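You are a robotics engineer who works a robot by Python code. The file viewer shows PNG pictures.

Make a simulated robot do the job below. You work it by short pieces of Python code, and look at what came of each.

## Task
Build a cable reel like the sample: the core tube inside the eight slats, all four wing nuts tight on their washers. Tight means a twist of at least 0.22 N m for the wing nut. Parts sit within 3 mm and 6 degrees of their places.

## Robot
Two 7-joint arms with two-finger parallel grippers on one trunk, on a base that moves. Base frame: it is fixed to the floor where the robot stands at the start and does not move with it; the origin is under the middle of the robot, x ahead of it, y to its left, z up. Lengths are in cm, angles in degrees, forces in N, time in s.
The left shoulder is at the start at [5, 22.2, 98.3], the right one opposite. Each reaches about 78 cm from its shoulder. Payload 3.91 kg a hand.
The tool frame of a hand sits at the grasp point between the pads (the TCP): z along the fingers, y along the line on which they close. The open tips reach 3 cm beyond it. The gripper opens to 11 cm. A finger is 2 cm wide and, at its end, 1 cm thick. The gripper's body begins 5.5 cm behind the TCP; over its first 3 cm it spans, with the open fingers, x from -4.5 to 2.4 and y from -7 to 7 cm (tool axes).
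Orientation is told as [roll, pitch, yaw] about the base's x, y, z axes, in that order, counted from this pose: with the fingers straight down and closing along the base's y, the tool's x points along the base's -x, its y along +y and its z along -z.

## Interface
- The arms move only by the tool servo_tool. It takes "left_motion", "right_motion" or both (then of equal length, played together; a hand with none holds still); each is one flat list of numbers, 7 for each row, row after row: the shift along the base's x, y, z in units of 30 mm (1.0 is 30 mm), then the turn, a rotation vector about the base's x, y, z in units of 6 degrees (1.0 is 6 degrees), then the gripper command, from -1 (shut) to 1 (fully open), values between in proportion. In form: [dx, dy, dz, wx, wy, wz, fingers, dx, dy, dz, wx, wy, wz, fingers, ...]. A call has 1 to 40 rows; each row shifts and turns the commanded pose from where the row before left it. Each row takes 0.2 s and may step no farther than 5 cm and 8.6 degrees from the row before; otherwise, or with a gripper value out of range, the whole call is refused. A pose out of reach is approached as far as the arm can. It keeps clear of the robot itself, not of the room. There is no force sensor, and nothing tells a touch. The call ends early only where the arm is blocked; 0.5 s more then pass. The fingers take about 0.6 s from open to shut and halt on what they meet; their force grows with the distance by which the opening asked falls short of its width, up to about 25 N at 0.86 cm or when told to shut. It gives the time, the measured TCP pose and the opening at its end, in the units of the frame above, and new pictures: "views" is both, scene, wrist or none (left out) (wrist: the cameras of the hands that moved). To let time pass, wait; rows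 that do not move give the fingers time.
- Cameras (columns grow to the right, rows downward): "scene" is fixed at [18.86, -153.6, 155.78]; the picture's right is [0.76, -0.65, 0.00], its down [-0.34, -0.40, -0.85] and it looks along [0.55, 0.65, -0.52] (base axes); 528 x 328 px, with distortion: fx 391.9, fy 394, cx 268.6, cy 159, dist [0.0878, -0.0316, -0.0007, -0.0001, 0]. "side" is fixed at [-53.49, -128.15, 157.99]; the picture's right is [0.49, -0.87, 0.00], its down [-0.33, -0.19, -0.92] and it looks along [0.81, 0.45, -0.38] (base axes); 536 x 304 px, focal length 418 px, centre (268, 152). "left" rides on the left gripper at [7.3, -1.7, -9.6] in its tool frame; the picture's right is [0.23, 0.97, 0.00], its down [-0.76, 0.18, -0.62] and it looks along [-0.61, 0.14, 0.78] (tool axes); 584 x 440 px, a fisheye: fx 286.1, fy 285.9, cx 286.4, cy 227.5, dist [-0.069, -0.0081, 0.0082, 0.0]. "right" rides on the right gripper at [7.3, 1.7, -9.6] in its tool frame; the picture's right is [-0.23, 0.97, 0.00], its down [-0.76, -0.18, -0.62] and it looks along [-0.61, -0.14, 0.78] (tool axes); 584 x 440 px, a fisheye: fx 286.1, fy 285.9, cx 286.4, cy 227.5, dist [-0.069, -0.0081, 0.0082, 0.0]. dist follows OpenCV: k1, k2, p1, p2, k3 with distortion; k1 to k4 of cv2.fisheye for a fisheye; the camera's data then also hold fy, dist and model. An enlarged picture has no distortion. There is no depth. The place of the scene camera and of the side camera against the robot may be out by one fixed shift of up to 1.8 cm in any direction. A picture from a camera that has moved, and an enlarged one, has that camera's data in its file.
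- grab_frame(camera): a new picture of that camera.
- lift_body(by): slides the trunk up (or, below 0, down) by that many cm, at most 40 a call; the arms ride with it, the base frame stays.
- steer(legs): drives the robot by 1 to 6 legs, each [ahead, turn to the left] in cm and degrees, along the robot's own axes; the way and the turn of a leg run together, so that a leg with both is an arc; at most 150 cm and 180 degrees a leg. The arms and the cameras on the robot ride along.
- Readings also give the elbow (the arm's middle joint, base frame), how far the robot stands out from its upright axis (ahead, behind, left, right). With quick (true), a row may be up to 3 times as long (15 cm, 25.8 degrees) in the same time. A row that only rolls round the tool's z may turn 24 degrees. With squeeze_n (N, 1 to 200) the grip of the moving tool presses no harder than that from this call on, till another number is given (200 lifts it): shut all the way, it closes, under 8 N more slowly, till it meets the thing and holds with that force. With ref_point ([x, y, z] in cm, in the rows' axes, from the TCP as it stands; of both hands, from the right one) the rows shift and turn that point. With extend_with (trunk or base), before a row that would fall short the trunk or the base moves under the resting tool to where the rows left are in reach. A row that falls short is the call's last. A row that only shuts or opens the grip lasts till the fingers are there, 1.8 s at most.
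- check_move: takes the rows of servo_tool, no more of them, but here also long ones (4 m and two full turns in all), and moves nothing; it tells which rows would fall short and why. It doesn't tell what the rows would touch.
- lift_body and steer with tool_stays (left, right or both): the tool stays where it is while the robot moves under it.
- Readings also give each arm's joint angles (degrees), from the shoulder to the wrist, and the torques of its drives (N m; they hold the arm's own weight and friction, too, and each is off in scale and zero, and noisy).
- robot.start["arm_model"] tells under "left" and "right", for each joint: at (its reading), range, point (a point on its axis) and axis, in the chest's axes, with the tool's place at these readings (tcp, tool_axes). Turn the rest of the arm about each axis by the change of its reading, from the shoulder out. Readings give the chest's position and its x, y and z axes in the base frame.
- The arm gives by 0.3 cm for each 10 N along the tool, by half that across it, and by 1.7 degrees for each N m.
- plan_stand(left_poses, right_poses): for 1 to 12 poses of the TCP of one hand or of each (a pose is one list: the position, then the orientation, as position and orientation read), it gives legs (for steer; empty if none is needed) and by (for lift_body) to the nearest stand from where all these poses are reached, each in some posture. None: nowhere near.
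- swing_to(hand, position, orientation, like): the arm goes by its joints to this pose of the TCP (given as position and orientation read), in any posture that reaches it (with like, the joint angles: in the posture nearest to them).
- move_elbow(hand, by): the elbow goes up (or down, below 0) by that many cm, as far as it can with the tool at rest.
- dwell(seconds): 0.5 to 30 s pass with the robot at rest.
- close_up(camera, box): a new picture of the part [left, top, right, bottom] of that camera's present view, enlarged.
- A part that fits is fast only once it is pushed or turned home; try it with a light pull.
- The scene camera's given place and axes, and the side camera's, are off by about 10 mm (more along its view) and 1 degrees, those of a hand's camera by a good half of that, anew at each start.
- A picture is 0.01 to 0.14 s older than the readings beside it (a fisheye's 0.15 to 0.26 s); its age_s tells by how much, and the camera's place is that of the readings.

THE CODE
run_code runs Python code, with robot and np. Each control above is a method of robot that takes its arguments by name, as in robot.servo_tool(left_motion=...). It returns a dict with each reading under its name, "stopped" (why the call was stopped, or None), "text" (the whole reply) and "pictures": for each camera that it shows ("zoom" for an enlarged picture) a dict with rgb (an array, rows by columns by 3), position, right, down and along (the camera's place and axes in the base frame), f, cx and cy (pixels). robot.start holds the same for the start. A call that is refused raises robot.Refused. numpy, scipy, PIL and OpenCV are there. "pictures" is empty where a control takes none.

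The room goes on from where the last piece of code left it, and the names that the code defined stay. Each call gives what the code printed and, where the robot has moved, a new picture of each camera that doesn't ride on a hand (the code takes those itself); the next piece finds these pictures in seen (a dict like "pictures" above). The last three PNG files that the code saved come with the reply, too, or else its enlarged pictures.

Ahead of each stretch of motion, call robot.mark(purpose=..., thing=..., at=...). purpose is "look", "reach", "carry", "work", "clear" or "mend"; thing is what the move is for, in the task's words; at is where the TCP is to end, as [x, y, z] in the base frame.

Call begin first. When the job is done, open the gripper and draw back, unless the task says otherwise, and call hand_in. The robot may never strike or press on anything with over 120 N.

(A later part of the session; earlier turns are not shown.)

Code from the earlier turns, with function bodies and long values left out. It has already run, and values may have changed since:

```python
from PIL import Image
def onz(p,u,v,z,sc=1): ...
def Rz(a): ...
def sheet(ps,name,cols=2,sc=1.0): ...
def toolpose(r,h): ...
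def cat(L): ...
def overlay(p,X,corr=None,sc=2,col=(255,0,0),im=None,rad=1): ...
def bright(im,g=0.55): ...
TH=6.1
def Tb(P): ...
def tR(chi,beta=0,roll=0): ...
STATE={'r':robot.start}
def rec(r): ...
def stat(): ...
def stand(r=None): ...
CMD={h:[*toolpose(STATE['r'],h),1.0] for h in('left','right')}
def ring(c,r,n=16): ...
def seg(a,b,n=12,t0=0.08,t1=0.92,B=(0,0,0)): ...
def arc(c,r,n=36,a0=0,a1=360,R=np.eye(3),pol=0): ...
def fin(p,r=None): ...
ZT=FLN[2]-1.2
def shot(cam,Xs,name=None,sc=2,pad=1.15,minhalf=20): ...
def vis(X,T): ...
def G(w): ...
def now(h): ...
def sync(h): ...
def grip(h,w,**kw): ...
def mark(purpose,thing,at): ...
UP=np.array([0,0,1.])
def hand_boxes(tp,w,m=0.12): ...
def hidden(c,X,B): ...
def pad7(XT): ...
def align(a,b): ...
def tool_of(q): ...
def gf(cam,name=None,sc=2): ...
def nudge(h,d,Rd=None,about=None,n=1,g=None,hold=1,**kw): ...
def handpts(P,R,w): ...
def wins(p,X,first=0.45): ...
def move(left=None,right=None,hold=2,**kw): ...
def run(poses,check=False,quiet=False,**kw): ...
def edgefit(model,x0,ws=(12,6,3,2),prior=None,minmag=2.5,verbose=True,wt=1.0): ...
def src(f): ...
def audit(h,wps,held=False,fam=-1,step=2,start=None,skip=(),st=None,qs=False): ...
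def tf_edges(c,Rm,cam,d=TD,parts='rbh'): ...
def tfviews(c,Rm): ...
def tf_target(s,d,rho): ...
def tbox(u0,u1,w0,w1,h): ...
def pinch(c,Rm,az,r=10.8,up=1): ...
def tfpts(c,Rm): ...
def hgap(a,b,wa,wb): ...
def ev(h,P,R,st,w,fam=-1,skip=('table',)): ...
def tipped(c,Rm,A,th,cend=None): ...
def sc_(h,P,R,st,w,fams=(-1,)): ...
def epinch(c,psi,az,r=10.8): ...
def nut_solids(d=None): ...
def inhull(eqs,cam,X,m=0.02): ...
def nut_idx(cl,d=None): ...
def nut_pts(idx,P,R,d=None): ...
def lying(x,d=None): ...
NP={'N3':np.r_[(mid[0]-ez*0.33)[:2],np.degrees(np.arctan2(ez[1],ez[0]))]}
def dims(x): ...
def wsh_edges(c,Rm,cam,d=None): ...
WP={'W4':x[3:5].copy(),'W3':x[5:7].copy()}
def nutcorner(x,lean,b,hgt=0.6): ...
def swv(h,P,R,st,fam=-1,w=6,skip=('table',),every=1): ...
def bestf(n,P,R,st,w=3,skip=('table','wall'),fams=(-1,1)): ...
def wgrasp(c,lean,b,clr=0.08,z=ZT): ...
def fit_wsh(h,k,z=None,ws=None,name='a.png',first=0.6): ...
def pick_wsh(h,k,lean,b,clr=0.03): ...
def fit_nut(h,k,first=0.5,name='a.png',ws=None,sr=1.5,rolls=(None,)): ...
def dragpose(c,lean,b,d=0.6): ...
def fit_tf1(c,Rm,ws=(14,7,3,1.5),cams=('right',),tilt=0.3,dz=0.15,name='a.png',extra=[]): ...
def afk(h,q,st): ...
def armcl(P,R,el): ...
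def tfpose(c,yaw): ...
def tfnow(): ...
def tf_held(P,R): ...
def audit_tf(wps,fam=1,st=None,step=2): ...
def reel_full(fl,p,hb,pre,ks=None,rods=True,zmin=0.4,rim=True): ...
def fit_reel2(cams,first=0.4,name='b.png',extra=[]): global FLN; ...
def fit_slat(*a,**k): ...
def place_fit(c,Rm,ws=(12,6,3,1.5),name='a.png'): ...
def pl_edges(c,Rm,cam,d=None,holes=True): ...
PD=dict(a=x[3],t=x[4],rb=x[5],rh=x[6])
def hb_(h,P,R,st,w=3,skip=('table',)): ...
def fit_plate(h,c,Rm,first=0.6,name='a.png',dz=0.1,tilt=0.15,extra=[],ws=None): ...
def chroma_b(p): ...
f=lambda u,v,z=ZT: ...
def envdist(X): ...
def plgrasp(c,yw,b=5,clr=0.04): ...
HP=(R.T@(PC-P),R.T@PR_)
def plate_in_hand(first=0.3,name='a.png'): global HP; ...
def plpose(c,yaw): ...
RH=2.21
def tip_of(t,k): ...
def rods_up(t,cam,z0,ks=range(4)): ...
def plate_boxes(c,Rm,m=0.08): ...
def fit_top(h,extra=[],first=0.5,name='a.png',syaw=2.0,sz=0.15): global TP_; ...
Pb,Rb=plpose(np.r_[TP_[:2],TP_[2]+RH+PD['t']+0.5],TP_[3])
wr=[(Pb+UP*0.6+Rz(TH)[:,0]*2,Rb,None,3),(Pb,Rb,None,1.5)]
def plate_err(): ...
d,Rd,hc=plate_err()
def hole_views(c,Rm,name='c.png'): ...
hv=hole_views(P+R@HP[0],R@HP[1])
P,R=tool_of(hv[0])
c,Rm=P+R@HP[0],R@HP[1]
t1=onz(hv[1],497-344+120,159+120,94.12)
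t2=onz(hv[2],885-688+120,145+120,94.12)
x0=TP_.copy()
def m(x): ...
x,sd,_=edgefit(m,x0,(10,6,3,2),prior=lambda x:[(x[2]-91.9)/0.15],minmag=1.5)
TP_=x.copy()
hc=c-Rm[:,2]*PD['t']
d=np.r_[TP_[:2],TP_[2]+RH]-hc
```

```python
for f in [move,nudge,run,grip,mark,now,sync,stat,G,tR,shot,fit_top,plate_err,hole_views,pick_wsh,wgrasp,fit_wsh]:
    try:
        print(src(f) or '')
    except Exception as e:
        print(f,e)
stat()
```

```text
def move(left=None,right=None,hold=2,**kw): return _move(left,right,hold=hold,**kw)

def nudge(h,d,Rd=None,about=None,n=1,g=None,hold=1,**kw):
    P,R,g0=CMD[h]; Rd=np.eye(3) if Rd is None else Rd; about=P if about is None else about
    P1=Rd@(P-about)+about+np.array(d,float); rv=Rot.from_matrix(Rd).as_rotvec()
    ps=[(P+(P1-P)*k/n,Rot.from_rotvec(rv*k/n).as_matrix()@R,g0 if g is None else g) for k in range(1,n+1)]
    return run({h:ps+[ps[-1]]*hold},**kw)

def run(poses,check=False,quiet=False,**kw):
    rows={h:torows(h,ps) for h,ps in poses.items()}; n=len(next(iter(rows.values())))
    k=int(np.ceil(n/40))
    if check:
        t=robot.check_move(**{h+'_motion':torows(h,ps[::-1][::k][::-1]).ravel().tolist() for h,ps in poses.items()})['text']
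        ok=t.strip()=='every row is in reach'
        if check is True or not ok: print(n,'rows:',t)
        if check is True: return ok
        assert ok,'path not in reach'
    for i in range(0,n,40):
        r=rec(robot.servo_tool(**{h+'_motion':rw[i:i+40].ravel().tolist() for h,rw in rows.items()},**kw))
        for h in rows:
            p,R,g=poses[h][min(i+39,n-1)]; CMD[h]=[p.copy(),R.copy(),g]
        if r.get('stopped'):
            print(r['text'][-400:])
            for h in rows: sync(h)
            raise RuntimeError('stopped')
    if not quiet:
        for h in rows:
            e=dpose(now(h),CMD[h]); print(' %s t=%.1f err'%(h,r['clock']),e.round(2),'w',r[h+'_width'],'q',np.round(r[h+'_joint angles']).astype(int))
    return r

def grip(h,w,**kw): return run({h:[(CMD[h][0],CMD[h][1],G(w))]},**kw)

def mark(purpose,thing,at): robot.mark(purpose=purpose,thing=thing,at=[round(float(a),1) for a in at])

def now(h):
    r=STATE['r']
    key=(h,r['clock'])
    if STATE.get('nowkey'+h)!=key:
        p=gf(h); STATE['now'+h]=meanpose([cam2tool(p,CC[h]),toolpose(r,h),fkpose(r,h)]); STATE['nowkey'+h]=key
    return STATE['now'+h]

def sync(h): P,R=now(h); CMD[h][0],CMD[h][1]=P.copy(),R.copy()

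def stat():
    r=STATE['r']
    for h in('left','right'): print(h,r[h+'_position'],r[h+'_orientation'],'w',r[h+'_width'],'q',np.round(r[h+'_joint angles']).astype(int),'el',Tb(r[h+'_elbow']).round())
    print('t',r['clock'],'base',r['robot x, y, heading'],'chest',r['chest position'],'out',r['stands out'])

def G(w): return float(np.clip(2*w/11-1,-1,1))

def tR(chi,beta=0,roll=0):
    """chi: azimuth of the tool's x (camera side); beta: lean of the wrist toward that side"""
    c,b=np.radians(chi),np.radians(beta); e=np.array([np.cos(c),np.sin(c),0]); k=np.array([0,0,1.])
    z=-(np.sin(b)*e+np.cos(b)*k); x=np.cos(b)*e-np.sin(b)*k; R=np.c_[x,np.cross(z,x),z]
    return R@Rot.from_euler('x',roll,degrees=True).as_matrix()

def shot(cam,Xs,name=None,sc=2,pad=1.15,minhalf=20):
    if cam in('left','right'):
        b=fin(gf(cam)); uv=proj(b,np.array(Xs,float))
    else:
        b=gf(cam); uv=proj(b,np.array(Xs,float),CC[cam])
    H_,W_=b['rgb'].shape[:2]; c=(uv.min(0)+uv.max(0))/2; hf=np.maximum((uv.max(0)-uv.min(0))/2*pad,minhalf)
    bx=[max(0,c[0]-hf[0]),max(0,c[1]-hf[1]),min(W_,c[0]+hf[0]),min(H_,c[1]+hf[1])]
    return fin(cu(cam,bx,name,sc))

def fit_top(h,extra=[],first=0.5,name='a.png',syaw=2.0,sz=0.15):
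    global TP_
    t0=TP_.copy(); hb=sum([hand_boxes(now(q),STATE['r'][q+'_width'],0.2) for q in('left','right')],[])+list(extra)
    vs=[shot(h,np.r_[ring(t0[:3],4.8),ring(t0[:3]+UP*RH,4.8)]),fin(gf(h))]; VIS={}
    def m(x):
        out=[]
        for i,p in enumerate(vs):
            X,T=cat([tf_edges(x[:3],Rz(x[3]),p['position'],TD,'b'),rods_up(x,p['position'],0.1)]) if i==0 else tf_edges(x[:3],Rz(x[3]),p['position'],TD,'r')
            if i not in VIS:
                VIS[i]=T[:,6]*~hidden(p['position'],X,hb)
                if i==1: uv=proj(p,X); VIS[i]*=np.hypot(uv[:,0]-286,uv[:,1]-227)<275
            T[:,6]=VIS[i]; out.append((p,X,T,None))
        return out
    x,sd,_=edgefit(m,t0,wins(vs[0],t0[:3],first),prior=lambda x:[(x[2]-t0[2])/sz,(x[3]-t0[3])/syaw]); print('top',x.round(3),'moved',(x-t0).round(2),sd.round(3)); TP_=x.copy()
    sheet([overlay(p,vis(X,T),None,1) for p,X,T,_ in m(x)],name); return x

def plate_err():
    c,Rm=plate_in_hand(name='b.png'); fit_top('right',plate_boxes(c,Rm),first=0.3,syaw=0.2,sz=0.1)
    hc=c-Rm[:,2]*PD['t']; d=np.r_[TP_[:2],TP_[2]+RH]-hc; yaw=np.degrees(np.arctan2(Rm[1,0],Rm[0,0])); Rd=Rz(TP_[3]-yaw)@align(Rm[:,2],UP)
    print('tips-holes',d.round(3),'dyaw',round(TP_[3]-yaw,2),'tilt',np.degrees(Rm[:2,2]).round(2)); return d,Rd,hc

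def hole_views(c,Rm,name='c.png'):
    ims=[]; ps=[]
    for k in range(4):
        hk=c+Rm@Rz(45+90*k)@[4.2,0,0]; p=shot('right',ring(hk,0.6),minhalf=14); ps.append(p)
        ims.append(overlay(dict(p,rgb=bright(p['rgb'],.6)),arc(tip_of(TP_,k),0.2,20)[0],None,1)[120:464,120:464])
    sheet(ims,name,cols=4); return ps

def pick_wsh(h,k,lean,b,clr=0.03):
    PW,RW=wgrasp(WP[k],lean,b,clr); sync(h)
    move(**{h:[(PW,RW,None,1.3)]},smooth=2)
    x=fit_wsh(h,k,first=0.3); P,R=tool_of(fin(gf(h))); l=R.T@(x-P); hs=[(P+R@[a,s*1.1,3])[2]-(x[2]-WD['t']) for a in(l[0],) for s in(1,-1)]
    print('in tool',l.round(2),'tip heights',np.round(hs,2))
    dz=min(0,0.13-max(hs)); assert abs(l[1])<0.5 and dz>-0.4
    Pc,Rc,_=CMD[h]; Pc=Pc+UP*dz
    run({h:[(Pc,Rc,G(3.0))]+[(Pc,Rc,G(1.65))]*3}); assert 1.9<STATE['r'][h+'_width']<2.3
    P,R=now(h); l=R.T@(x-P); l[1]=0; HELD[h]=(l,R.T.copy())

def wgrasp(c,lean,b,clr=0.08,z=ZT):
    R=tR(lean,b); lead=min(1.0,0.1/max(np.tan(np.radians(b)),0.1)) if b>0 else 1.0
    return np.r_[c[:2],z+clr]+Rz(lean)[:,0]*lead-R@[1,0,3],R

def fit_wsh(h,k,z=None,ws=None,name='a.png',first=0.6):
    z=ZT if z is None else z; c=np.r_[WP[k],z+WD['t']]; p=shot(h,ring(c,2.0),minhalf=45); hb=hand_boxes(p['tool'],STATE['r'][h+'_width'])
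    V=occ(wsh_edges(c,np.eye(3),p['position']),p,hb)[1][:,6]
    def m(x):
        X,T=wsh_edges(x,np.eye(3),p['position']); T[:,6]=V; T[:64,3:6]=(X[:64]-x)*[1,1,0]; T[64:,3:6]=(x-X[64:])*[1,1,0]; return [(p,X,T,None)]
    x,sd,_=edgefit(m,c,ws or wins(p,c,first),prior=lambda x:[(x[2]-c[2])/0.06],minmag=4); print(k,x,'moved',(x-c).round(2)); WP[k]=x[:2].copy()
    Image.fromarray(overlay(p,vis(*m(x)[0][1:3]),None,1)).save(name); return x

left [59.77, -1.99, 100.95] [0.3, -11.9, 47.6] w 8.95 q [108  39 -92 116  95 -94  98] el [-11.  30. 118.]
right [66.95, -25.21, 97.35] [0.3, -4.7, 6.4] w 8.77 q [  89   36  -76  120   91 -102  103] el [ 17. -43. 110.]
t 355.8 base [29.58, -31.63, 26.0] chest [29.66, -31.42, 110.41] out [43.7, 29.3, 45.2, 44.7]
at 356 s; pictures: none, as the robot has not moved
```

```python
mark('work','plate',CMD['right'][0]+[0.03,0,-2.31])
r=nudge('right',[0.035,-0.005,-0.7],n=2,hold=2)
d,Rd,hc=plate_err()
c,Rm=plate_in_hand(name='b.png'); hole_views(c,Rm); print(STATE['r']['right_joint torques'] if 'right_joint torques' in STATE['r'] else list(STATE['r'].keys()))
```

```text
right t=356.7 err [ 0.12  0.    0.02 -0.09  0.1   0.03] w 8.77 q [  88   37  -77  120   90 -102  103]
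edges ['123/156/157 m0.28']
plate [ 67.31 -25.27  93.87] moved [ 0.03 -0.01 -0.02] [ 0.1   0.14 -0.01] yaw 6.45
edges ['69/70/79 m0.22', '51/53/60 m0.14']
top [ 67.228 -25.227  91.872   6.261] moved [ 0.03  0.01 -0.09 -0.13] [0.004 0.003 0.006 0.04 ]
tips-holes [-0.082  0.043  0.579] dyaw -0.18 tilt [ 0.17 -0.19]
edges ['122/155/157 m0.27']
plate [ 67.3  -25.27  93.88] moved [-0.01 -0.    0.  ] [ 0.04 -0.01 -0.02] yaw 6.43
[11.9, 0.51, 6.58, -0.29, -0.04, 0.0, 0.01]
at 357 s; pictures: scene, side, a.png, b.png, c.png
```

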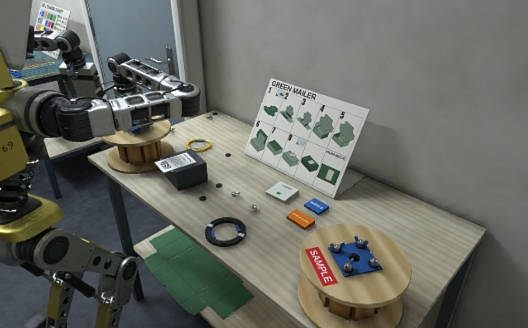

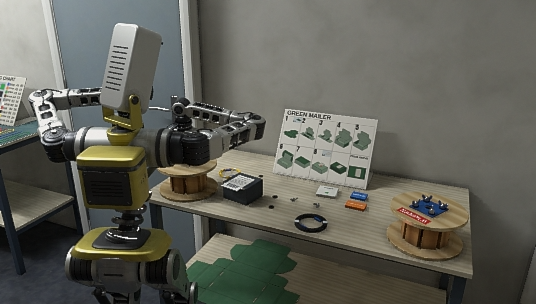

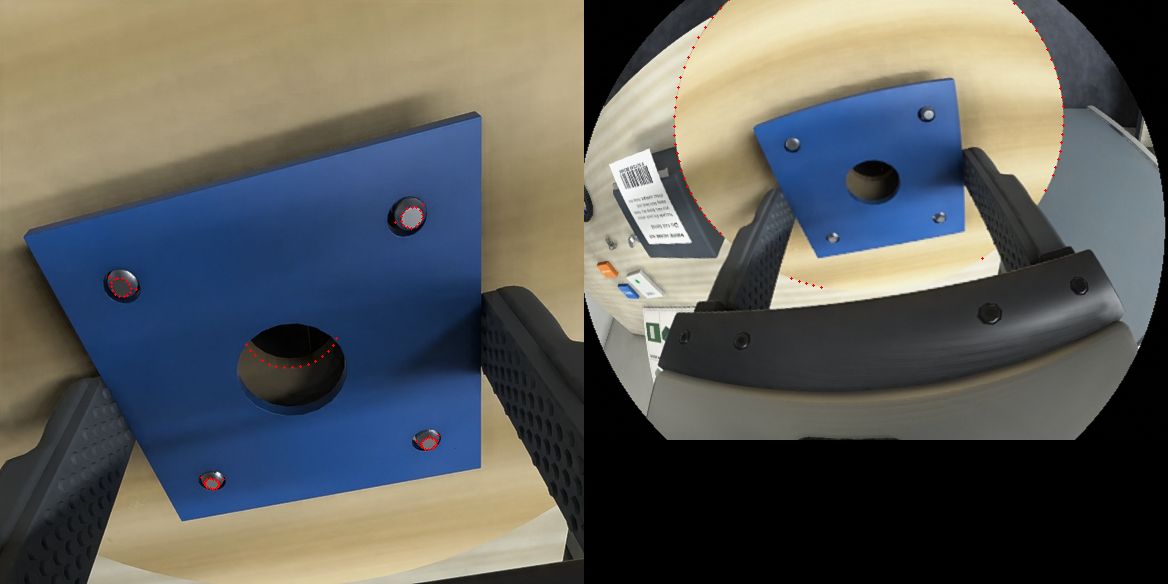

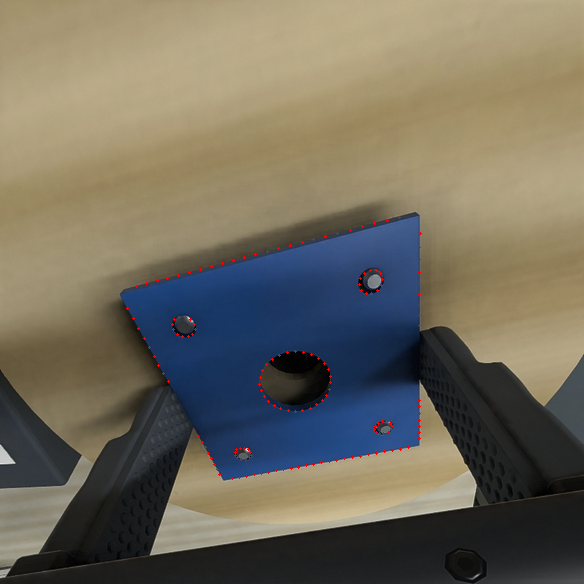

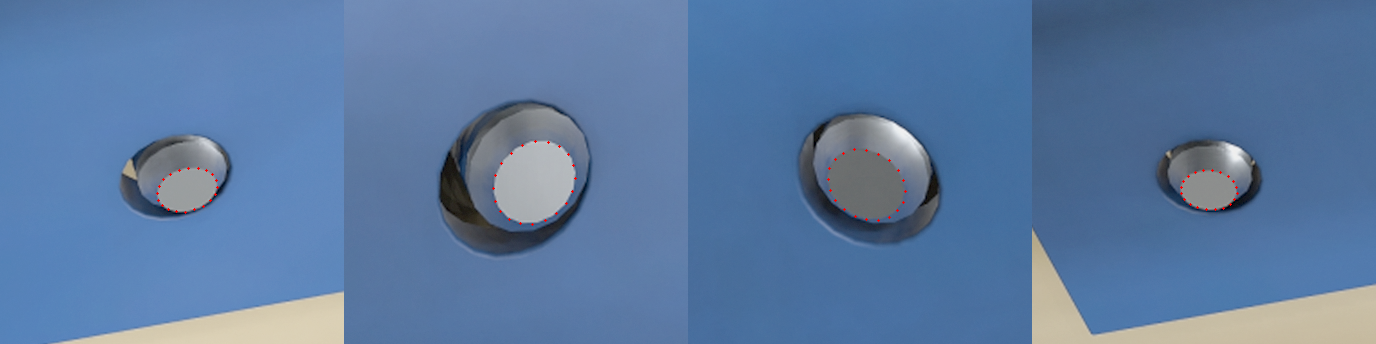

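```python
r=nudge('right',[-0.06,0.03,-1.62],n=2,hold=2)
d,Rd,hc=plate_err(); print(STATE['r']['right_joint torques'])
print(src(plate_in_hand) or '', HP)
```

```text
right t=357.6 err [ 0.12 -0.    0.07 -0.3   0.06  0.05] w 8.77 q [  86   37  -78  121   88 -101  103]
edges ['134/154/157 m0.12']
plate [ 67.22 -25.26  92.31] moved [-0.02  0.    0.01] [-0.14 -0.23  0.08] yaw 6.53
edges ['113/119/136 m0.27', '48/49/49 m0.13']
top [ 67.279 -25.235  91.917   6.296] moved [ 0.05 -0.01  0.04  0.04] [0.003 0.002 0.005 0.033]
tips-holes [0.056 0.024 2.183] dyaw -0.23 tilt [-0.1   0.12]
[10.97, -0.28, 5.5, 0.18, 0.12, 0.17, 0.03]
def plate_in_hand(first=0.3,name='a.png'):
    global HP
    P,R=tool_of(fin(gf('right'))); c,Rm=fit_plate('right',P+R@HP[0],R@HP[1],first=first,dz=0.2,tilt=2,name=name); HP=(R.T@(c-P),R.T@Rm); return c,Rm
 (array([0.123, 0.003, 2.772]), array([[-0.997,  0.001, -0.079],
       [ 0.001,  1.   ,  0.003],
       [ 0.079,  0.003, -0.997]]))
at 358 s; pictures: scene, side, b.png, a.png
```

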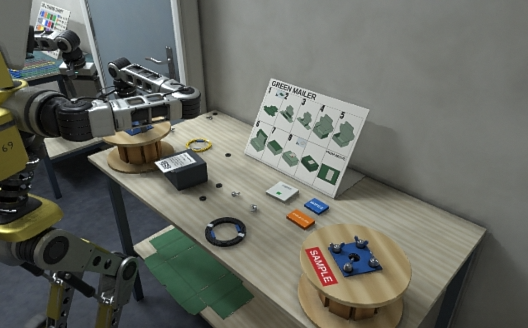

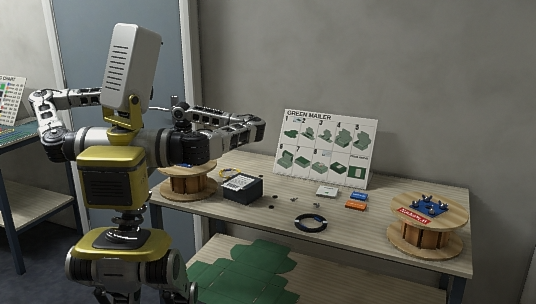

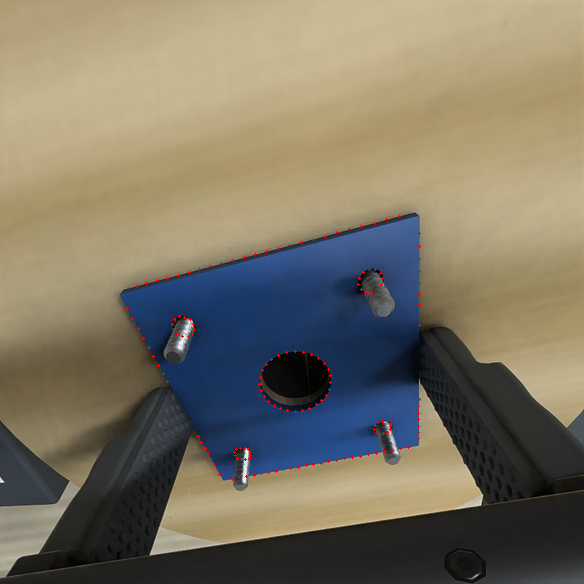

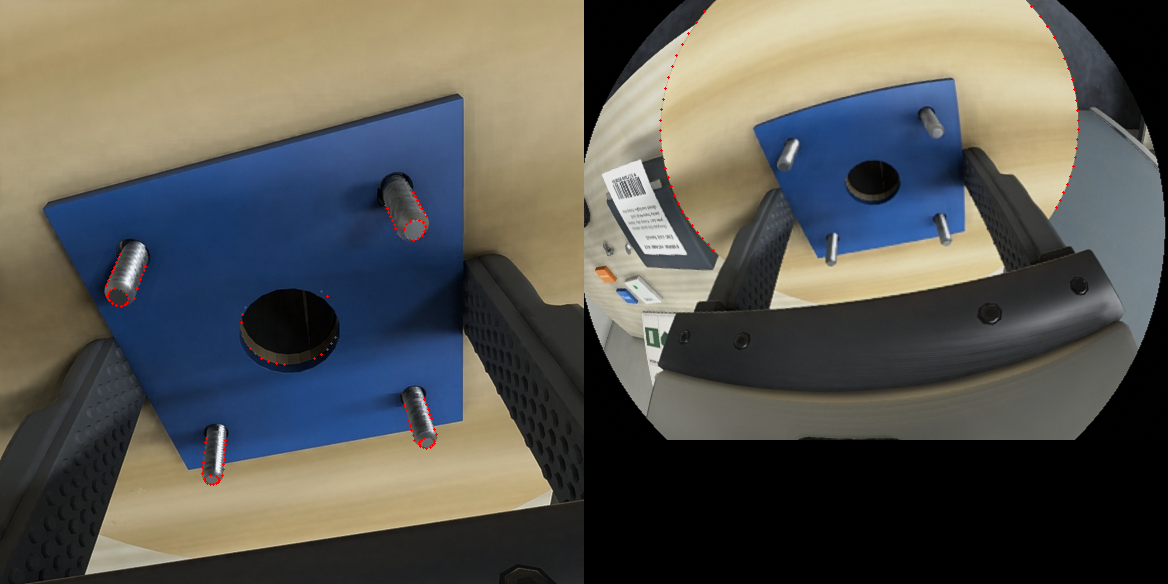

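```python
for k in WP: print(k,Tb(np.r_[WP[k],ZT]).round(1))
for k in NP: print(k,Tb(np.r_[NP[k][:2],ZT]).round(1),NP[k][2].round())
print('reel',Tb(TP_[:3]).round(1),[Tb(tip_of(TP_,k)).round(1).tolist() for k in range(4)])
st=stand(); print(st)
for k in('W2','W3','W4'):
    for lean in(120,150,180,210,240):
        print(k,lean,[hb_('right',*wgrasp(WP[k],lean,b),st,3.5) for b in(8,15,25)])
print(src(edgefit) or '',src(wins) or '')
```

```text
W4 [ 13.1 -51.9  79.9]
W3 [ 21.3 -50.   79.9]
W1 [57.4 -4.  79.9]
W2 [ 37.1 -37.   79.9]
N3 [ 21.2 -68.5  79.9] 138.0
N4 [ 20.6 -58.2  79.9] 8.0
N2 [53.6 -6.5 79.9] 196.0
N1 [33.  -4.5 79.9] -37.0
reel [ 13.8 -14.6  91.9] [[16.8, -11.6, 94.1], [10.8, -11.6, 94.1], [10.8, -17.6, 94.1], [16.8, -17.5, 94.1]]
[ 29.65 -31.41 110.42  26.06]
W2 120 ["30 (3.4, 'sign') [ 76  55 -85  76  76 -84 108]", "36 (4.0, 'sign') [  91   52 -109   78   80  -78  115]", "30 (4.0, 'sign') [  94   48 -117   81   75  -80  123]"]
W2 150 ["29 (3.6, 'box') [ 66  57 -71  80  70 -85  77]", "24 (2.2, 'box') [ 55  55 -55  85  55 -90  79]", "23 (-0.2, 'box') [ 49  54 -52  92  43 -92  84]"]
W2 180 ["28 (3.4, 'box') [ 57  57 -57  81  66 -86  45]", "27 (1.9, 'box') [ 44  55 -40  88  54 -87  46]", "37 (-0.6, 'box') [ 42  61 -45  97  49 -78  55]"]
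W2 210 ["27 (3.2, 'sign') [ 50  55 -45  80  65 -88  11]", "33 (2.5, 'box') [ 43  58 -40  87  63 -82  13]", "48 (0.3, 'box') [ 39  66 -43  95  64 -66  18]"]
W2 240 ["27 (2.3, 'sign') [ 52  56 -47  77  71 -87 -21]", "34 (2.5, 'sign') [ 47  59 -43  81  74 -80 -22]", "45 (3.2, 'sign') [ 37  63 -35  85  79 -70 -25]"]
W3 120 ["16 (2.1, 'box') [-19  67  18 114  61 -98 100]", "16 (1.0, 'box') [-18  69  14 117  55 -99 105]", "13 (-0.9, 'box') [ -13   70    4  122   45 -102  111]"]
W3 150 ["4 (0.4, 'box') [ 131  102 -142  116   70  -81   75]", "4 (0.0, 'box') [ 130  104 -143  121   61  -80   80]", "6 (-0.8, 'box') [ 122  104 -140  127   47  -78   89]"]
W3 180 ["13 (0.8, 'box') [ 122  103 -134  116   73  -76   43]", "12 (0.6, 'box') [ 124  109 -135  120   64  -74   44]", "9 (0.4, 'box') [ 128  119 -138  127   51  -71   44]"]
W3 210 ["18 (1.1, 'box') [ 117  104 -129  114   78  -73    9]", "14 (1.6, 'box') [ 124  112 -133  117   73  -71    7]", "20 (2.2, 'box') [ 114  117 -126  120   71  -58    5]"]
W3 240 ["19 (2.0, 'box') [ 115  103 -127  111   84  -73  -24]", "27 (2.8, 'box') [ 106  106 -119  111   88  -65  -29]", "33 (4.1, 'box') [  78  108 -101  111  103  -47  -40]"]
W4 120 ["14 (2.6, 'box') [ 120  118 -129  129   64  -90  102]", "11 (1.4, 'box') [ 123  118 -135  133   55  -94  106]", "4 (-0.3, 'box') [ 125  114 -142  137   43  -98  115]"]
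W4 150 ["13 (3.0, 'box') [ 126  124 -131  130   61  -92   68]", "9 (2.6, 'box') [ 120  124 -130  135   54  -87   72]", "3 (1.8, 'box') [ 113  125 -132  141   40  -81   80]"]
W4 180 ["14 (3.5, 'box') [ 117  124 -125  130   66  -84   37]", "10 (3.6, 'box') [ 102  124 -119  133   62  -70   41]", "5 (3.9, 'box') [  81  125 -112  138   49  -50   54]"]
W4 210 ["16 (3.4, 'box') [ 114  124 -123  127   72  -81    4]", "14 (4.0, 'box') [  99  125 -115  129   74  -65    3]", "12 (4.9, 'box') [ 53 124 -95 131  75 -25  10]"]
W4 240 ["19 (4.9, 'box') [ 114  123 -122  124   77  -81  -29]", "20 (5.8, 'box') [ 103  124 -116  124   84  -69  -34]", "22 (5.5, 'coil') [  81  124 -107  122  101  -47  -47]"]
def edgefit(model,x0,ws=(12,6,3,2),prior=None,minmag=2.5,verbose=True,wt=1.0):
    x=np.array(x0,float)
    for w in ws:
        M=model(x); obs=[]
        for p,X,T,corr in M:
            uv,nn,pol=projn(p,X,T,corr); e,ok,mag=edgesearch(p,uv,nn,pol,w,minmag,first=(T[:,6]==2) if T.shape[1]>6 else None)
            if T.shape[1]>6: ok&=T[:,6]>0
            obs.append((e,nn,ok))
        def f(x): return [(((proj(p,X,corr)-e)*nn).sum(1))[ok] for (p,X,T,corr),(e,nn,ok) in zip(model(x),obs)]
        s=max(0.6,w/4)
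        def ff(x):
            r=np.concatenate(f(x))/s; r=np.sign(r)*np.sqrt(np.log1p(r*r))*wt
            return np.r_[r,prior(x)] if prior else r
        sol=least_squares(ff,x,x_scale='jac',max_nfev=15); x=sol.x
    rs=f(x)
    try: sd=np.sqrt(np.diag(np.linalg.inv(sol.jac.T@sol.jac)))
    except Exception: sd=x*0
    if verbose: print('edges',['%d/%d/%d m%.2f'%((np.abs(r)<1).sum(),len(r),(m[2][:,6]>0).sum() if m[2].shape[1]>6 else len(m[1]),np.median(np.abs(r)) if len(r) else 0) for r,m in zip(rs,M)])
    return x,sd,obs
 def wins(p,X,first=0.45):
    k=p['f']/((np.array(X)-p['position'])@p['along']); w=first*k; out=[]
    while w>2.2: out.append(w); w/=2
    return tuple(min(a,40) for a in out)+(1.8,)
at 358 s; pictures: none, as the robot has not moved
```

```python
s0=stand()
def nutgrasp(x,flip=False,b=0,hgt=0.25,zc=1.2):
    P,R=lying(np.r_[x[:3]]); chi=x[2]+(0 if flip else 180); Rt=tR(chi,b); c=P+R[:,2]*zc
    return np.r_[c[:2],ZT+hgt]-Rt@[0,0,3],Rt
for z in(114,117.5,121):
    st=s0.copy(); st[2]=z; print('trunk',z)
    for k in('W2','W3','W4'):
        print(' ',k,[(lean,hb_('right',*wgrasp(WP[k],lean,6),st,3.5)) for lean in(150,190,230)])
    for k in('N3','N4','N1'):
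        print(' ',k,[hb_('right',*nutgrasp(NP[k],f),st,4.5) for f in(False,True)])
    for k in range(4):
        t=tip_of(TP_,k); print('  rod',k,'R',hb_('right',*wgrasp(t,190,6,0,TP_[2]+0.4),st,3.5,skip=('table','reel','flange')),'L',hb_('left',t+UP*1.5,tR(206),st,3.5,skip=('table','reel','flange')))
print(envdist(np.array([[67,-25,100.]])))
```

```text
trunk 114
  W2 [(150, "33 (4.0, 'box') [ 63  55 -71  76  70 -81  76]"), (190, "32 (3.7, 'box') [ 54  55 -58  77  67 -82  33]"), (230, "30 (2.1, 'sign') [ 49  53 -47  75  67 -85 -12]")]
  W3 [(150, "26 (0.5, 'box') [-25  65  18 112  61 -88  69]"), (190, "18 (1.1, 'box') [ 106   98 -128  112   76  -65   34]"), (230, "23 (1.4, 'box') [ 101   98 -123  109   82  -63  -11]")]
  W4 [(150, "17 (3.0, 'box') [ 105  114 -127  126   65  -73   74]"), (190, "18 (3.2, 'box') [ 107  118 -127  125   67  -72   29]"), (230, "21 (4.0, 'box') [ 105  118 -125  122   74  -70  -15]")]
  N3 ["31 (3.5, 'coil') [  93  103 -115   82   92  -68 -133]", "31 (3.5, 'coil') [  93  103 -115   82   92  -68   47]"]
  N4 ["48 (6.4, 'small') [ 33  98 -63  96  95 -59  16]", "8 (6.4, 'small') [  75   97 -100   96   89  -65 -164]"]
  N1 ["24 (2.8, 'top') [ 67   3 -58  40  52 -90  93]", "22 (2.0, 'top') [ 65   1 -50  40  44 -92 -89]"]
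  rod 0 R 0 (-1.8, 'rods') [  64   26  -60  113   67 -115   90] L 0 (-1.5, 'rods') [  67   -8  -62   81   60 -115   76]
  rod 1 R 0 (-1.8, 'rods') [  66   25  -65  122   72 -115  103] L 0 (-1.5, 'rods') [  68   -2  -67   97   69 -114   90]
  rod 2 R 2 (-1.7, 'rods') [  64   38  -63  132   75 -113  102] L 1 (-1.5, 'rods') [  68  -12  -69   89   66 -113   92]
  rod 3 R 2 (-1.8, 'rods') [  62   38  -57  121   71 -113   88] L 0 (-1.5, 'rods') [  66  -19  -60   72   53 -115   76]
trunk 117.5
  W2 [(150, "33 (4.0, 'box') [ 52  51 -59  72  63 -82  73]"), (190, "37 (3.7, 'box') [ 51  53 -58  73  66 -78  32]"), (230, "38 (2.1, 'sign') [ 52  54 -59  71  71 -76 -12]")]
  W3 [(150, "35 (0.5, 'box') [-26  71   9 109  62 -77  72]"), (190, "35 (1.1, 'box') [-28  65  16 108  62 -79  26]"), (230, "36 (1.4, 'box') [-29  66  17 106  67 -77 -17]")]
  W4 [(150, "21 (3.0, 'box') [  84  106 -120  123   63  -59   81]"), (190, "22 (3.2, 'box') [  90  110 -124  122   66  -56   35]"), (230, "25 (4.0, 'box') [  68  107 -107  119   76  -48   -8]")]
  N3 ["37 (3.5, 'coil') [  64   97 -100   79  102  -56 -134]", "32 (3.5, 'coil') [  82   98 -115   79   98  -58   46]"]
  N4 ["51 (6.4, 'small') [ 63  94 -95  93  90 -58  16]", "8 (6.4, 'small') [  63   94  -95   93   90  -58 -164]"]
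  N1 ["23 (2.8, 'top') [ 65   1 -58  33  51 -85  90]", "23 (2.0, 'top') [ 65   1 -58  33  51 -85 -90]"]
  rod 0 R 6 (-1.8, 'rods') [  62   28  -65  112   65 -109   89] L 5 (-1.5, 'rods') [  65   -6  -66   80   60 -109   76]
  rod 1 R 9 (-1.8, 'rods') [  67   28  -74  122   69 -106  104] L 5 (-1.5, 'rods') [  66    0  -72   97   67 -109   89]
  rod 2 R 7 (-1.7, 'rods') [  62   40  -69  132   70 -107  100] L 6 (-1.5, 'rods') [  66  -11  -74   89   65 -109   91]
  rod 3 R 8 (-1.8, 'rods') [  60   40  -63  121   67 -107   87] L 4 (-1.5, 'rods') [  64  -18  -65   71   53 -110   76]
trunk 121
  W2 [(150, "42 (4.0, 'box') [ 56  50 -71  67  67 -73  74]"), (190, "45 (3.7, 'box') [ 55  53 -71  69  71 -69  32]"), (230, "47 (2.1, 'sign') [ 56  53 -72  66  77 -67 -12]")]
  W3 [(150, "39 (0.5, 'box') [-21  70  -1 105  59 -72  72]"), (190, "39 (1.1, 'box') [-27  70   5 104  63 -68  29]"), (230, "38 (1.4, 'box') [-27  71   6 101  69 -66 -15]")]
  W4 [(150, "25 (3.0, 'box') [ 42  98 -90 118  60 -45  91]"), (190, "26 (3.2, 'box') [  62  101 -109  117   64  -43   44]"), (230, "29 (4.0, 'box') [ 43 101 -92 115  74 -37  -3]")]
  N3 ["35 (3.5, 'coil') [  56   93  -99   74  106  -49 -136]", "47 (3.5, 'coil') [ 56  93 -99  74 106 -49  44]"]
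  N4 ["38 (6.4, 'small') [-27  69  12  89  71 -73  12]", "8 (6.4, 'small') [ -44   88    8   89   89  -54 -164]"]
  N1 ["15 (2.8, 'top') [ 64  -5 -50  21  42 -79  84]", "15 (2.0, 'top') [ 64  -5 -50  21  42 -79 -96]"]
  rod 0 R 18 (-1.8, 'rods') [ 68  31 -78 111  67 -97  92] L 13 (-1.5, 'rods') [  66   -4  -74   79   63 -102   77]
  rod 1 R 14 (-1.8, 'rods') [  66   29  -79  121   65 -101  103] L 16 (-1.5, 'rods') [ 70   2 -82  96  71 -98  90]
  rod 2 R 13 (-1.7, 'rods') [  61   41  -75  130   64 -101   99] L 14 (-1.5, 'rods') [  67   -9  -81   87   66 -101   92]
  rod 3 R 14 (-1.8, 'rods') [  59   42  -68  120   64 -101   87] L 8 (-1.5, 'rods') [  66  -15  -75   70   61 -101   79]
{'rods': array([5.8]), 'slats': array([8.5]), 'flange': array([18.8]), 'box': array([18.349]), 'table': array([20.094]), 'wall': array([47.845]), 'sign': array([43.117]), 'sample': array([81.175]), 'small': array([55.164]), 'coil': array([52.469]), 'top': array([8.]), 'rwall': array([136.679]), 'door': array([41.766]), 'ycoil': array([25.246])}
at 358 s; pictures: none, as the robot has not moved
```

```python
mark('clear','plate',CMD['right'][0]+UP*11)
r=grip('right',9.7,quiet=True); print(r['right_width'])
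s0=stand(); r=rec(robot.lift_body(by=11.0))
for h in CMD: CMD[h][0],CMD[h][1]=toolpose(r,h)
stat(); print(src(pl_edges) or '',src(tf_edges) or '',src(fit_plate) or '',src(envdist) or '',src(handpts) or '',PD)
p=shot('right',ring(TP_[:3],7),'a.png')
```

```text
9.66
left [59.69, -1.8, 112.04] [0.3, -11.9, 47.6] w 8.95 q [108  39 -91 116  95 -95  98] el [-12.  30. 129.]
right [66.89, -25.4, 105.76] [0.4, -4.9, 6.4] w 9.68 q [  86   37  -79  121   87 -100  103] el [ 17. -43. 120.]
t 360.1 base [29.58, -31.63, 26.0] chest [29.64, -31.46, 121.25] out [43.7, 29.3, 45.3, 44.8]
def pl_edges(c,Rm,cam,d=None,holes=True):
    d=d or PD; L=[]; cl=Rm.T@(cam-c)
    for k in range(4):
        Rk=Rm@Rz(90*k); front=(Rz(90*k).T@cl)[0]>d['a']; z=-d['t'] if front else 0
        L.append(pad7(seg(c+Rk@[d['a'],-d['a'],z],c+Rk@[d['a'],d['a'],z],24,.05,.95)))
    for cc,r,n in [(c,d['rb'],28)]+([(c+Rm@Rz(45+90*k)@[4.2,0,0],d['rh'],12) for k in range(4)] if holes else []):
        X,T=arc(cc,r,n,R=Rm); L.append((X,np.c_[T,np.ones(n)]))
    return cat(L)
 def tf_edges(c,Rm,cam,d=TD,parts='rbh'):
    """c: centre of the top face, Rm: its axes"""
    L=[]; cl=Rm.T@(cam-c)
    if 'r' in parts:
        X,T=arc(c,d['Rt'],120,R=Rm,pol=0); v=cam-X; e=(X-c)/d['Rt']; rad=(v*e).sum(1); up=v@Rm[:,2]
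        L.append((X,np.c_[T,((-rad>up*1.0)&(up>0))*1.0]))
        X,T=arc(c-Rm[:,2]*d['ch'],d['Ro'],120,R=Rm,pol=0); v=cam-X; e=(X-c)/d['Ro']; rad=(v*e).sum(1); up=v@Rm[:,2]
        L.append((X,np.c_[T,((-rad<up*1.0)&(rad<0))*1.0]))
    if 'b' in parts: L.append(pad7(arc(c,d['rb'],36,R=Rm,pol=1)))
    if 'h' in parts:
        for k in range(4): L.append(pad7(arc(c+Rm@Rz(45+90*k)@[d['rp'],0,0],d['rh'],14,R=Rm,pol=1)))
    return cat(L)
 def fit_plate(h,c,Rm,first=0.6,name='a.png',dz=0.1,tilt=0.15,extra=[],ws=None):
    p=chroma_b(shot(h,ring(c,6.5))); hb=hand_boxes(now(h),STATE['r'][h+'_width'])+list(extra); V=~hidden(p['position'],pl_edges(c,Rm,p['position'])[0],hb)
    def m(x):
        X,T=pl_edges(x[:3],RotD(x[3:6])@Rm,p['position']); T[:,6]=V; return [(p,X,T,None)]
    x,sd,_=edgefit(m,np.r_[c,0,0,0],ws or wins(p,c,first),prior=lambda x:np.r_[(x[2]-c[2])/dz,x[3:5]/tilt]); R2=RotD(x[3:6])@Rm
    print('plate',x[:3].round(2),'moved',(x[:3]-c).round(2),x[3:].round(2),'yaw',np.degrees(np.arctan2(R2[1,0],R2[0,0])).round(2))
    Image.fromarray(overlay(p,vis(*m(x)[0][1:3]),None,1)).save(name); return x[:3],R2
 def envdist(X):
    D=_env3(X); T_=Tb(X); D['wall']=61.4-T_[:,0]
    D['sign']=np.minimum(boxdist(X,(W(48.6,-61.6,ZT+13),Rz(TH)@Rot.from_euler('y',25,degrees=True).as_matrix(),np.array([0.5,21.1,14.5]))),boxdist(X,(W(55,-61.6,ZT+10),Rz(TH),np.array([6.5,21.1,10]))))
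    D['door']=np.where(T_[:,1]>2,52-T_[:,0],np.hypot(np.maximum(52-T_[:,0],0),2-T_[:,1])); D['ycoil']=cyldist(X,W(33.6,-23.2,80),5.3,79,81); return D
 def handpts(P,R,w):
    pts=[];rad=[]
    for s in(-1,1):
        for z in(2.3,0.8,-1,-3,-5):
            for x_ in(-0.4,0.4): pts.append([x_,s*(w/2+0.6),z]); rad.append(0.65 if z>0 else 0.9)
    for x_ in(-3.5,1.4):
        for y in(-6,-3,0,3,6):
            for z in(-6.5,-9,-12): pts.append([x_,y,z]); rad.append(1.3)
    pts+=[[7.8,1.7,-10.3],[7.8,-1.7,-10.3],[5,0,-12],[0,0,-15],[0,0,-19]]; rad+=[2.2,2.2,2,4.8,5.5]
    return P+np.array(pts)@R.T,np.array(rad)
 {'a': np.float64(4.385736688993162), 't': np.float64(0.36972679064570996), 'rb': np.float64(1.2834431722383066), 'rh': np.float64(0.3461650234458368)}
at 360 s; pictures: scene, side, a.png
```

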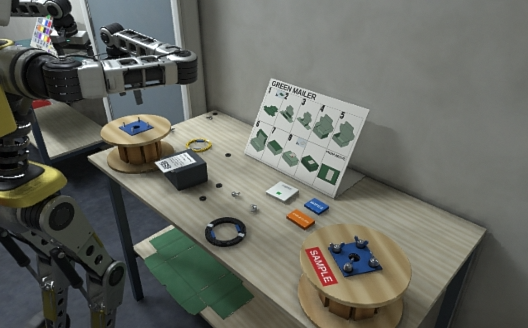

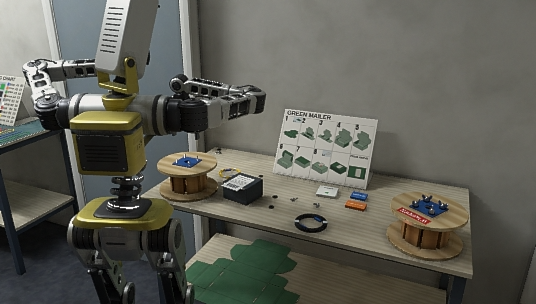

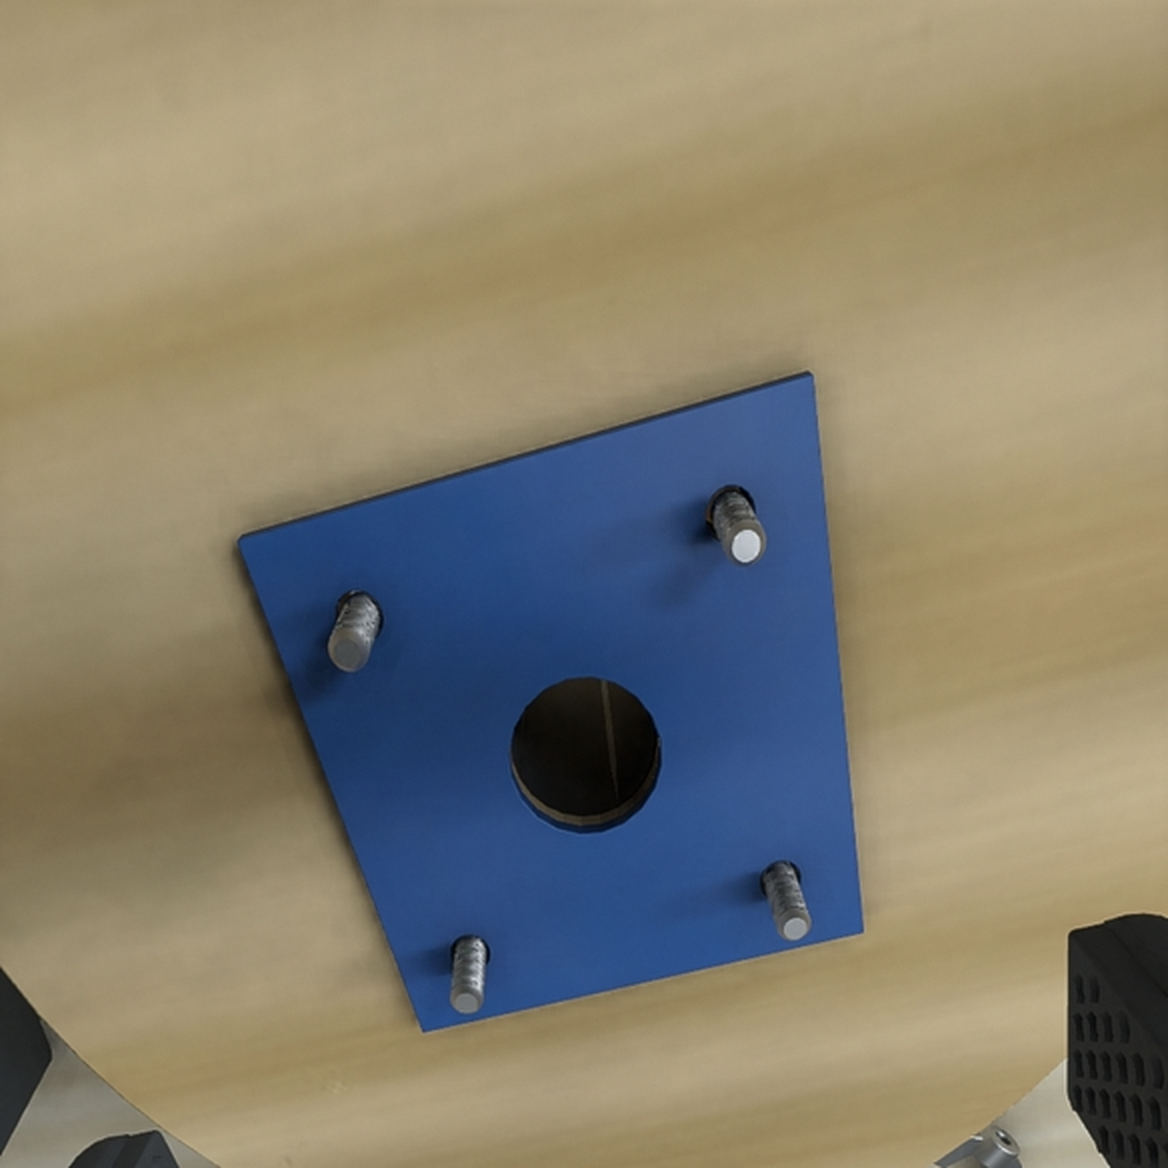

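```python
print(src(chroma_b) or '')
RO=np.zeros((4,3))      # each rod tip's offset from its nominal place on the plate
ONROD={k:0.0 for k in range(4)}  # height of what sits on each rod, over the plate
EXB={}                  # boxes of the things on the rods
def rtip(k,t=None):
    t=PL_ if t is None else t; return t[:3]+Rz(t[3])@(Rz(45+90*k)@[4.2,0,RH-PD['t']]+RO[k])
def rod_edges(b,cam,L_):
    v=(cam-b)[:2]; D=np.linalg.norm(v); e1=np.r_[v/D,0]; e2=np.cross(UP,e1); a=np.arccos(min(0.99,0.293/D)); L=[]
    for s in(-1,1):
        o=0.293*(np.cos(a)*e1+s*np.sin(a)*e2); X,T=seg(b+o-UP*(L_-0.15),b+o-UP*0.2,12,0,1); L.append((X,np.c_[T,np.full(12,float(D>2.5))]))
    L.append(pad7(arc(b,0.2,16))); return cat(L)
def allboxes(extra=()):
    return sum([hand_boxes(now(q),STATE['r'][q+'_width'],0.2) for q in('left','right')],[])+list(extra)+sum(EXB.values(),[])
def fit_reel(h,extra=(),first=0.4,name='a.png',syaw=2.0,sz=0.15,quiet=False):
    global PL_,TP_
    t0=PL_.copy(); p0=shot(h,ring(t0[:3],6.4)); p=chroma_b(p0); hb=allboxes(extra)+[(rtip(k)-UP*0.9,np.eye(3),np.array([.33,.33,1.0])) for k in range(4)]
    V=~hidden(p['position'],pl_edges(t0[:3],Rz(t0[3]),p['position'],holes=False)[0],hb)
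    def m(x):
        X,T=pl_edges(x[:3],Rz(x[3]),p['position'],holes=False); T[:,6]=V; return [(p,X,T,None)]
    x,sd,_=edgefit(m,t0,wins(p,t0[:3],first),prior=lambda x:[(x[2]-t0[2])/sz,(x[3]-t0[3])/syaw],verbose=not quiet); PL_=x.copy(); TP_=x-[0,0,PD['t'],0]
    print('reel',x.round(2),'moved',(x-t0).round(2))
    if name: Image.fromarray(overlay(p0,np.r_[vis(*m(x)[0][1:3]),np.concatenate([arc(rtip(k),0.2,10)[0] for k in range(4)])],None,1)).save(name)
    return x
def fit_rod(h,k,extra=(),first=0.12,sz=0.05):
    b=rtip(k); L_=RH-PD['t']-ONROD[k]; p=shot(h,np.r_[ring(b,0.5),ring(b-UP*L_,0.5)],minhalf=30); V=~hidden(p['position'],rod_edges(b,p['position'],L_)[0],allboxes(extra))
    def m(x):
        X,T=rod_edges(x,p['position'],L_); T[:,6]*=V; return [(p,X,T,None)]
    x,sd,_=edgefit(m,b,wins(p,b,first),prior=lambda x:np.r_[(x[2]-b[2])/sz,(x-b)[:2]/0.15],minmag=3)
    return x,overlay(p,vis(*m(x)[0][1:3]),None,1)
PL_=TP_+[0,0,PD['t'],0]
fit_reel('right',first=0.6)
ims=[]
for k in range(4):
    x,im=fit_rod('right',k,sz=0.02); ims.append(im); print(k,(Rz(PL_[3]).T@(x-rtip(k))).round(3))
sheet(ims,'b.png')
```

```text
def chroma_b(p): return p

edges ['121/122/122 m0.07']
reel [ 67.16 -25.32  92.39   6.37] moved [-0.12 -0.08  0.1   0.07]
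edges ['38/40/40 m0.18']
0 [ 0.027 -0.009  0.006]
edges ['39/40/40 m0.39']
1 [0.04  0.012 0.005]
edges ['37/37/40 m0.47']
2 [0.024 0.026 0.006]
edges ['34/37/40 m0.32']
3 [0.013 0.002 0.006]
at 360 s; pictures: a.png, b.png
```

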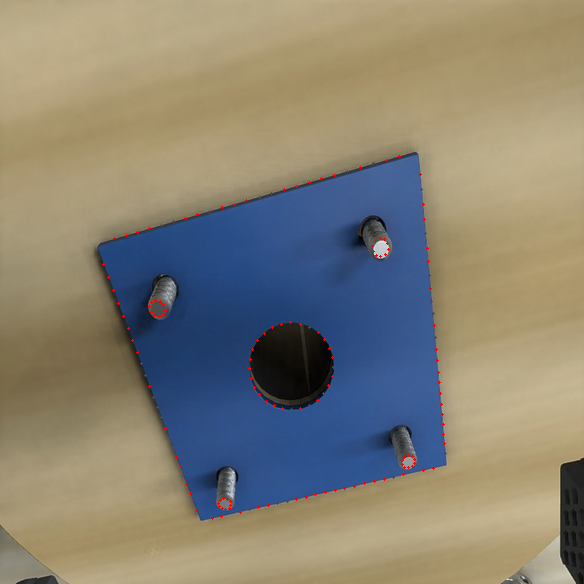

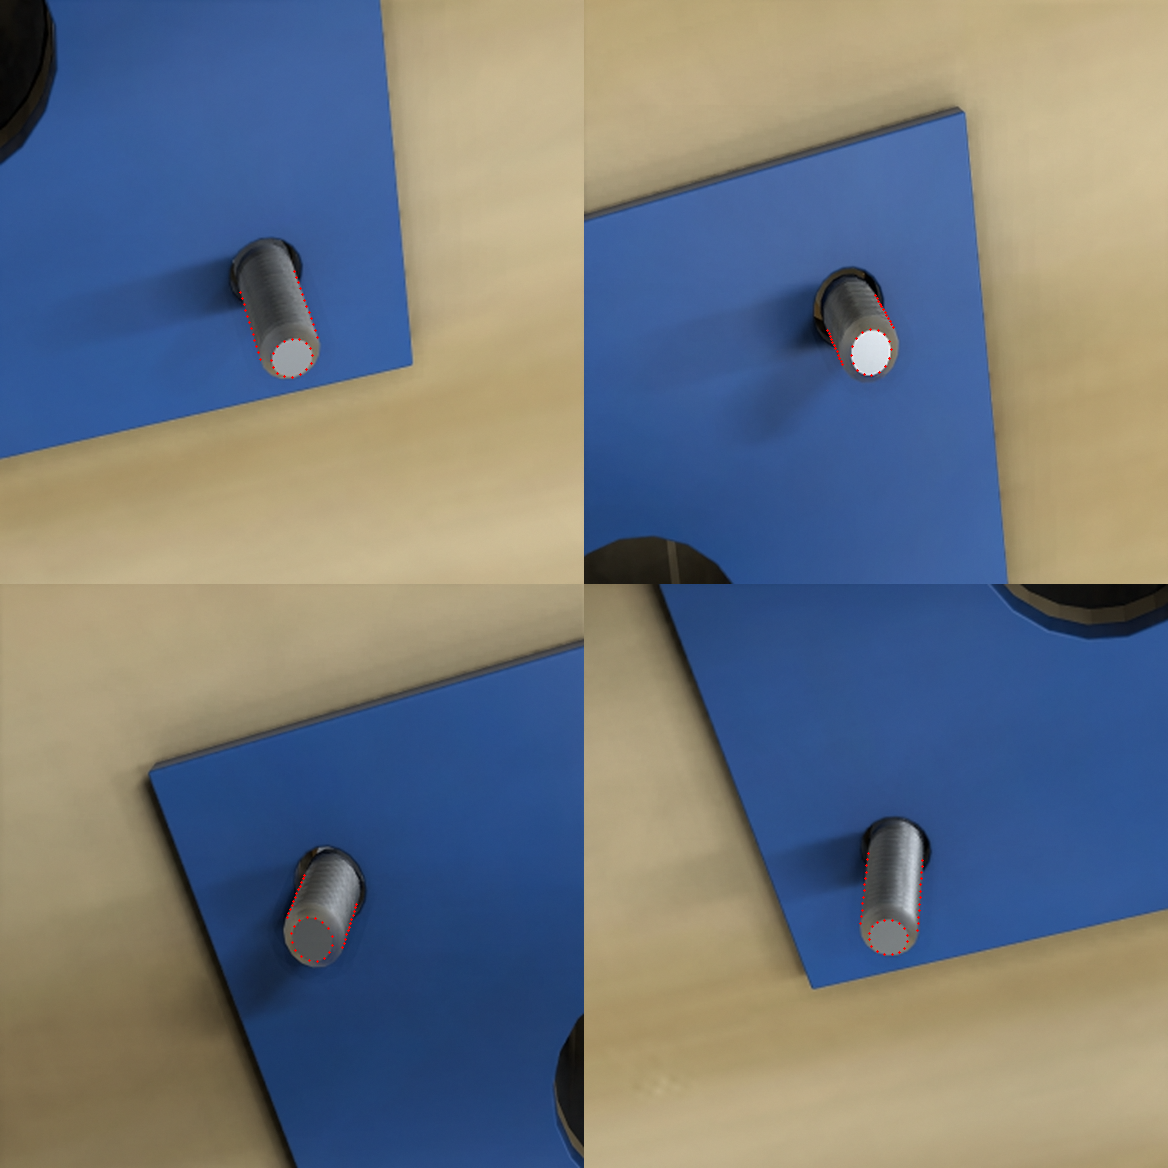

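```python
RO[:]=[0.026,0.008,0.0]
PW,RW=wgrasp(WP['W2'],186,6,0.03)
wp=[(PW+UP*12+[-4,3,0],RW,G(4.0)),(PW+UP*3,RW,G(3.6),3.0)]
audit('right',wp,qs=True); move(right=wp,check=True)
print(PW,Tb(PW))
```

```text
right 12/8.1[  85 -102  101] 17/5.7[ 81 -98  89] 24/5.1[ 79 -91  75] 28/7.4[ 76 -87  61] 38/8.2[ 79 -76  50] 48/5.7[ 82 -67  44] 43/3.1ta[ 86 -61  40] 43/3.1ta[ 86 -61  40]
15 rows: every row is in reach
[ 92.531 -45.042  83.024] [ 36.811 -36.963  83.024]
at 360 s; pictures: scene, side
```

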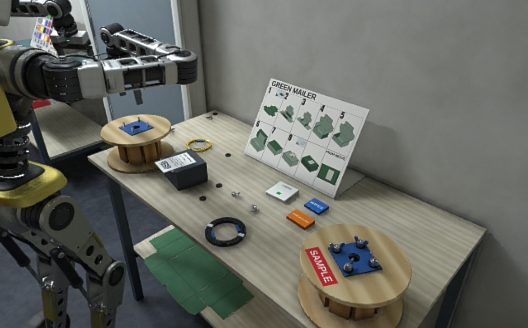

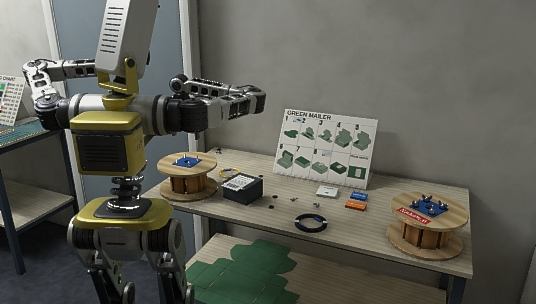

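```python
mark('reach','washer',PW)
move(right=wp,check='go')
x=fit_wsh('right','W2',first=0.9)
```

```text
right t=363.5 err [ 0.    0.16  0.27 -0.09  0.38 -0.19] w 3.67 q [ 65  55 -83  72  77 -69  39]
edges ['31/32/40 m0.30']
W2 [ 92.704 -44.981  80.288] moved [-0.1   0.03 -0.03]
at 364 s; pictures: scene, side, a.png
```

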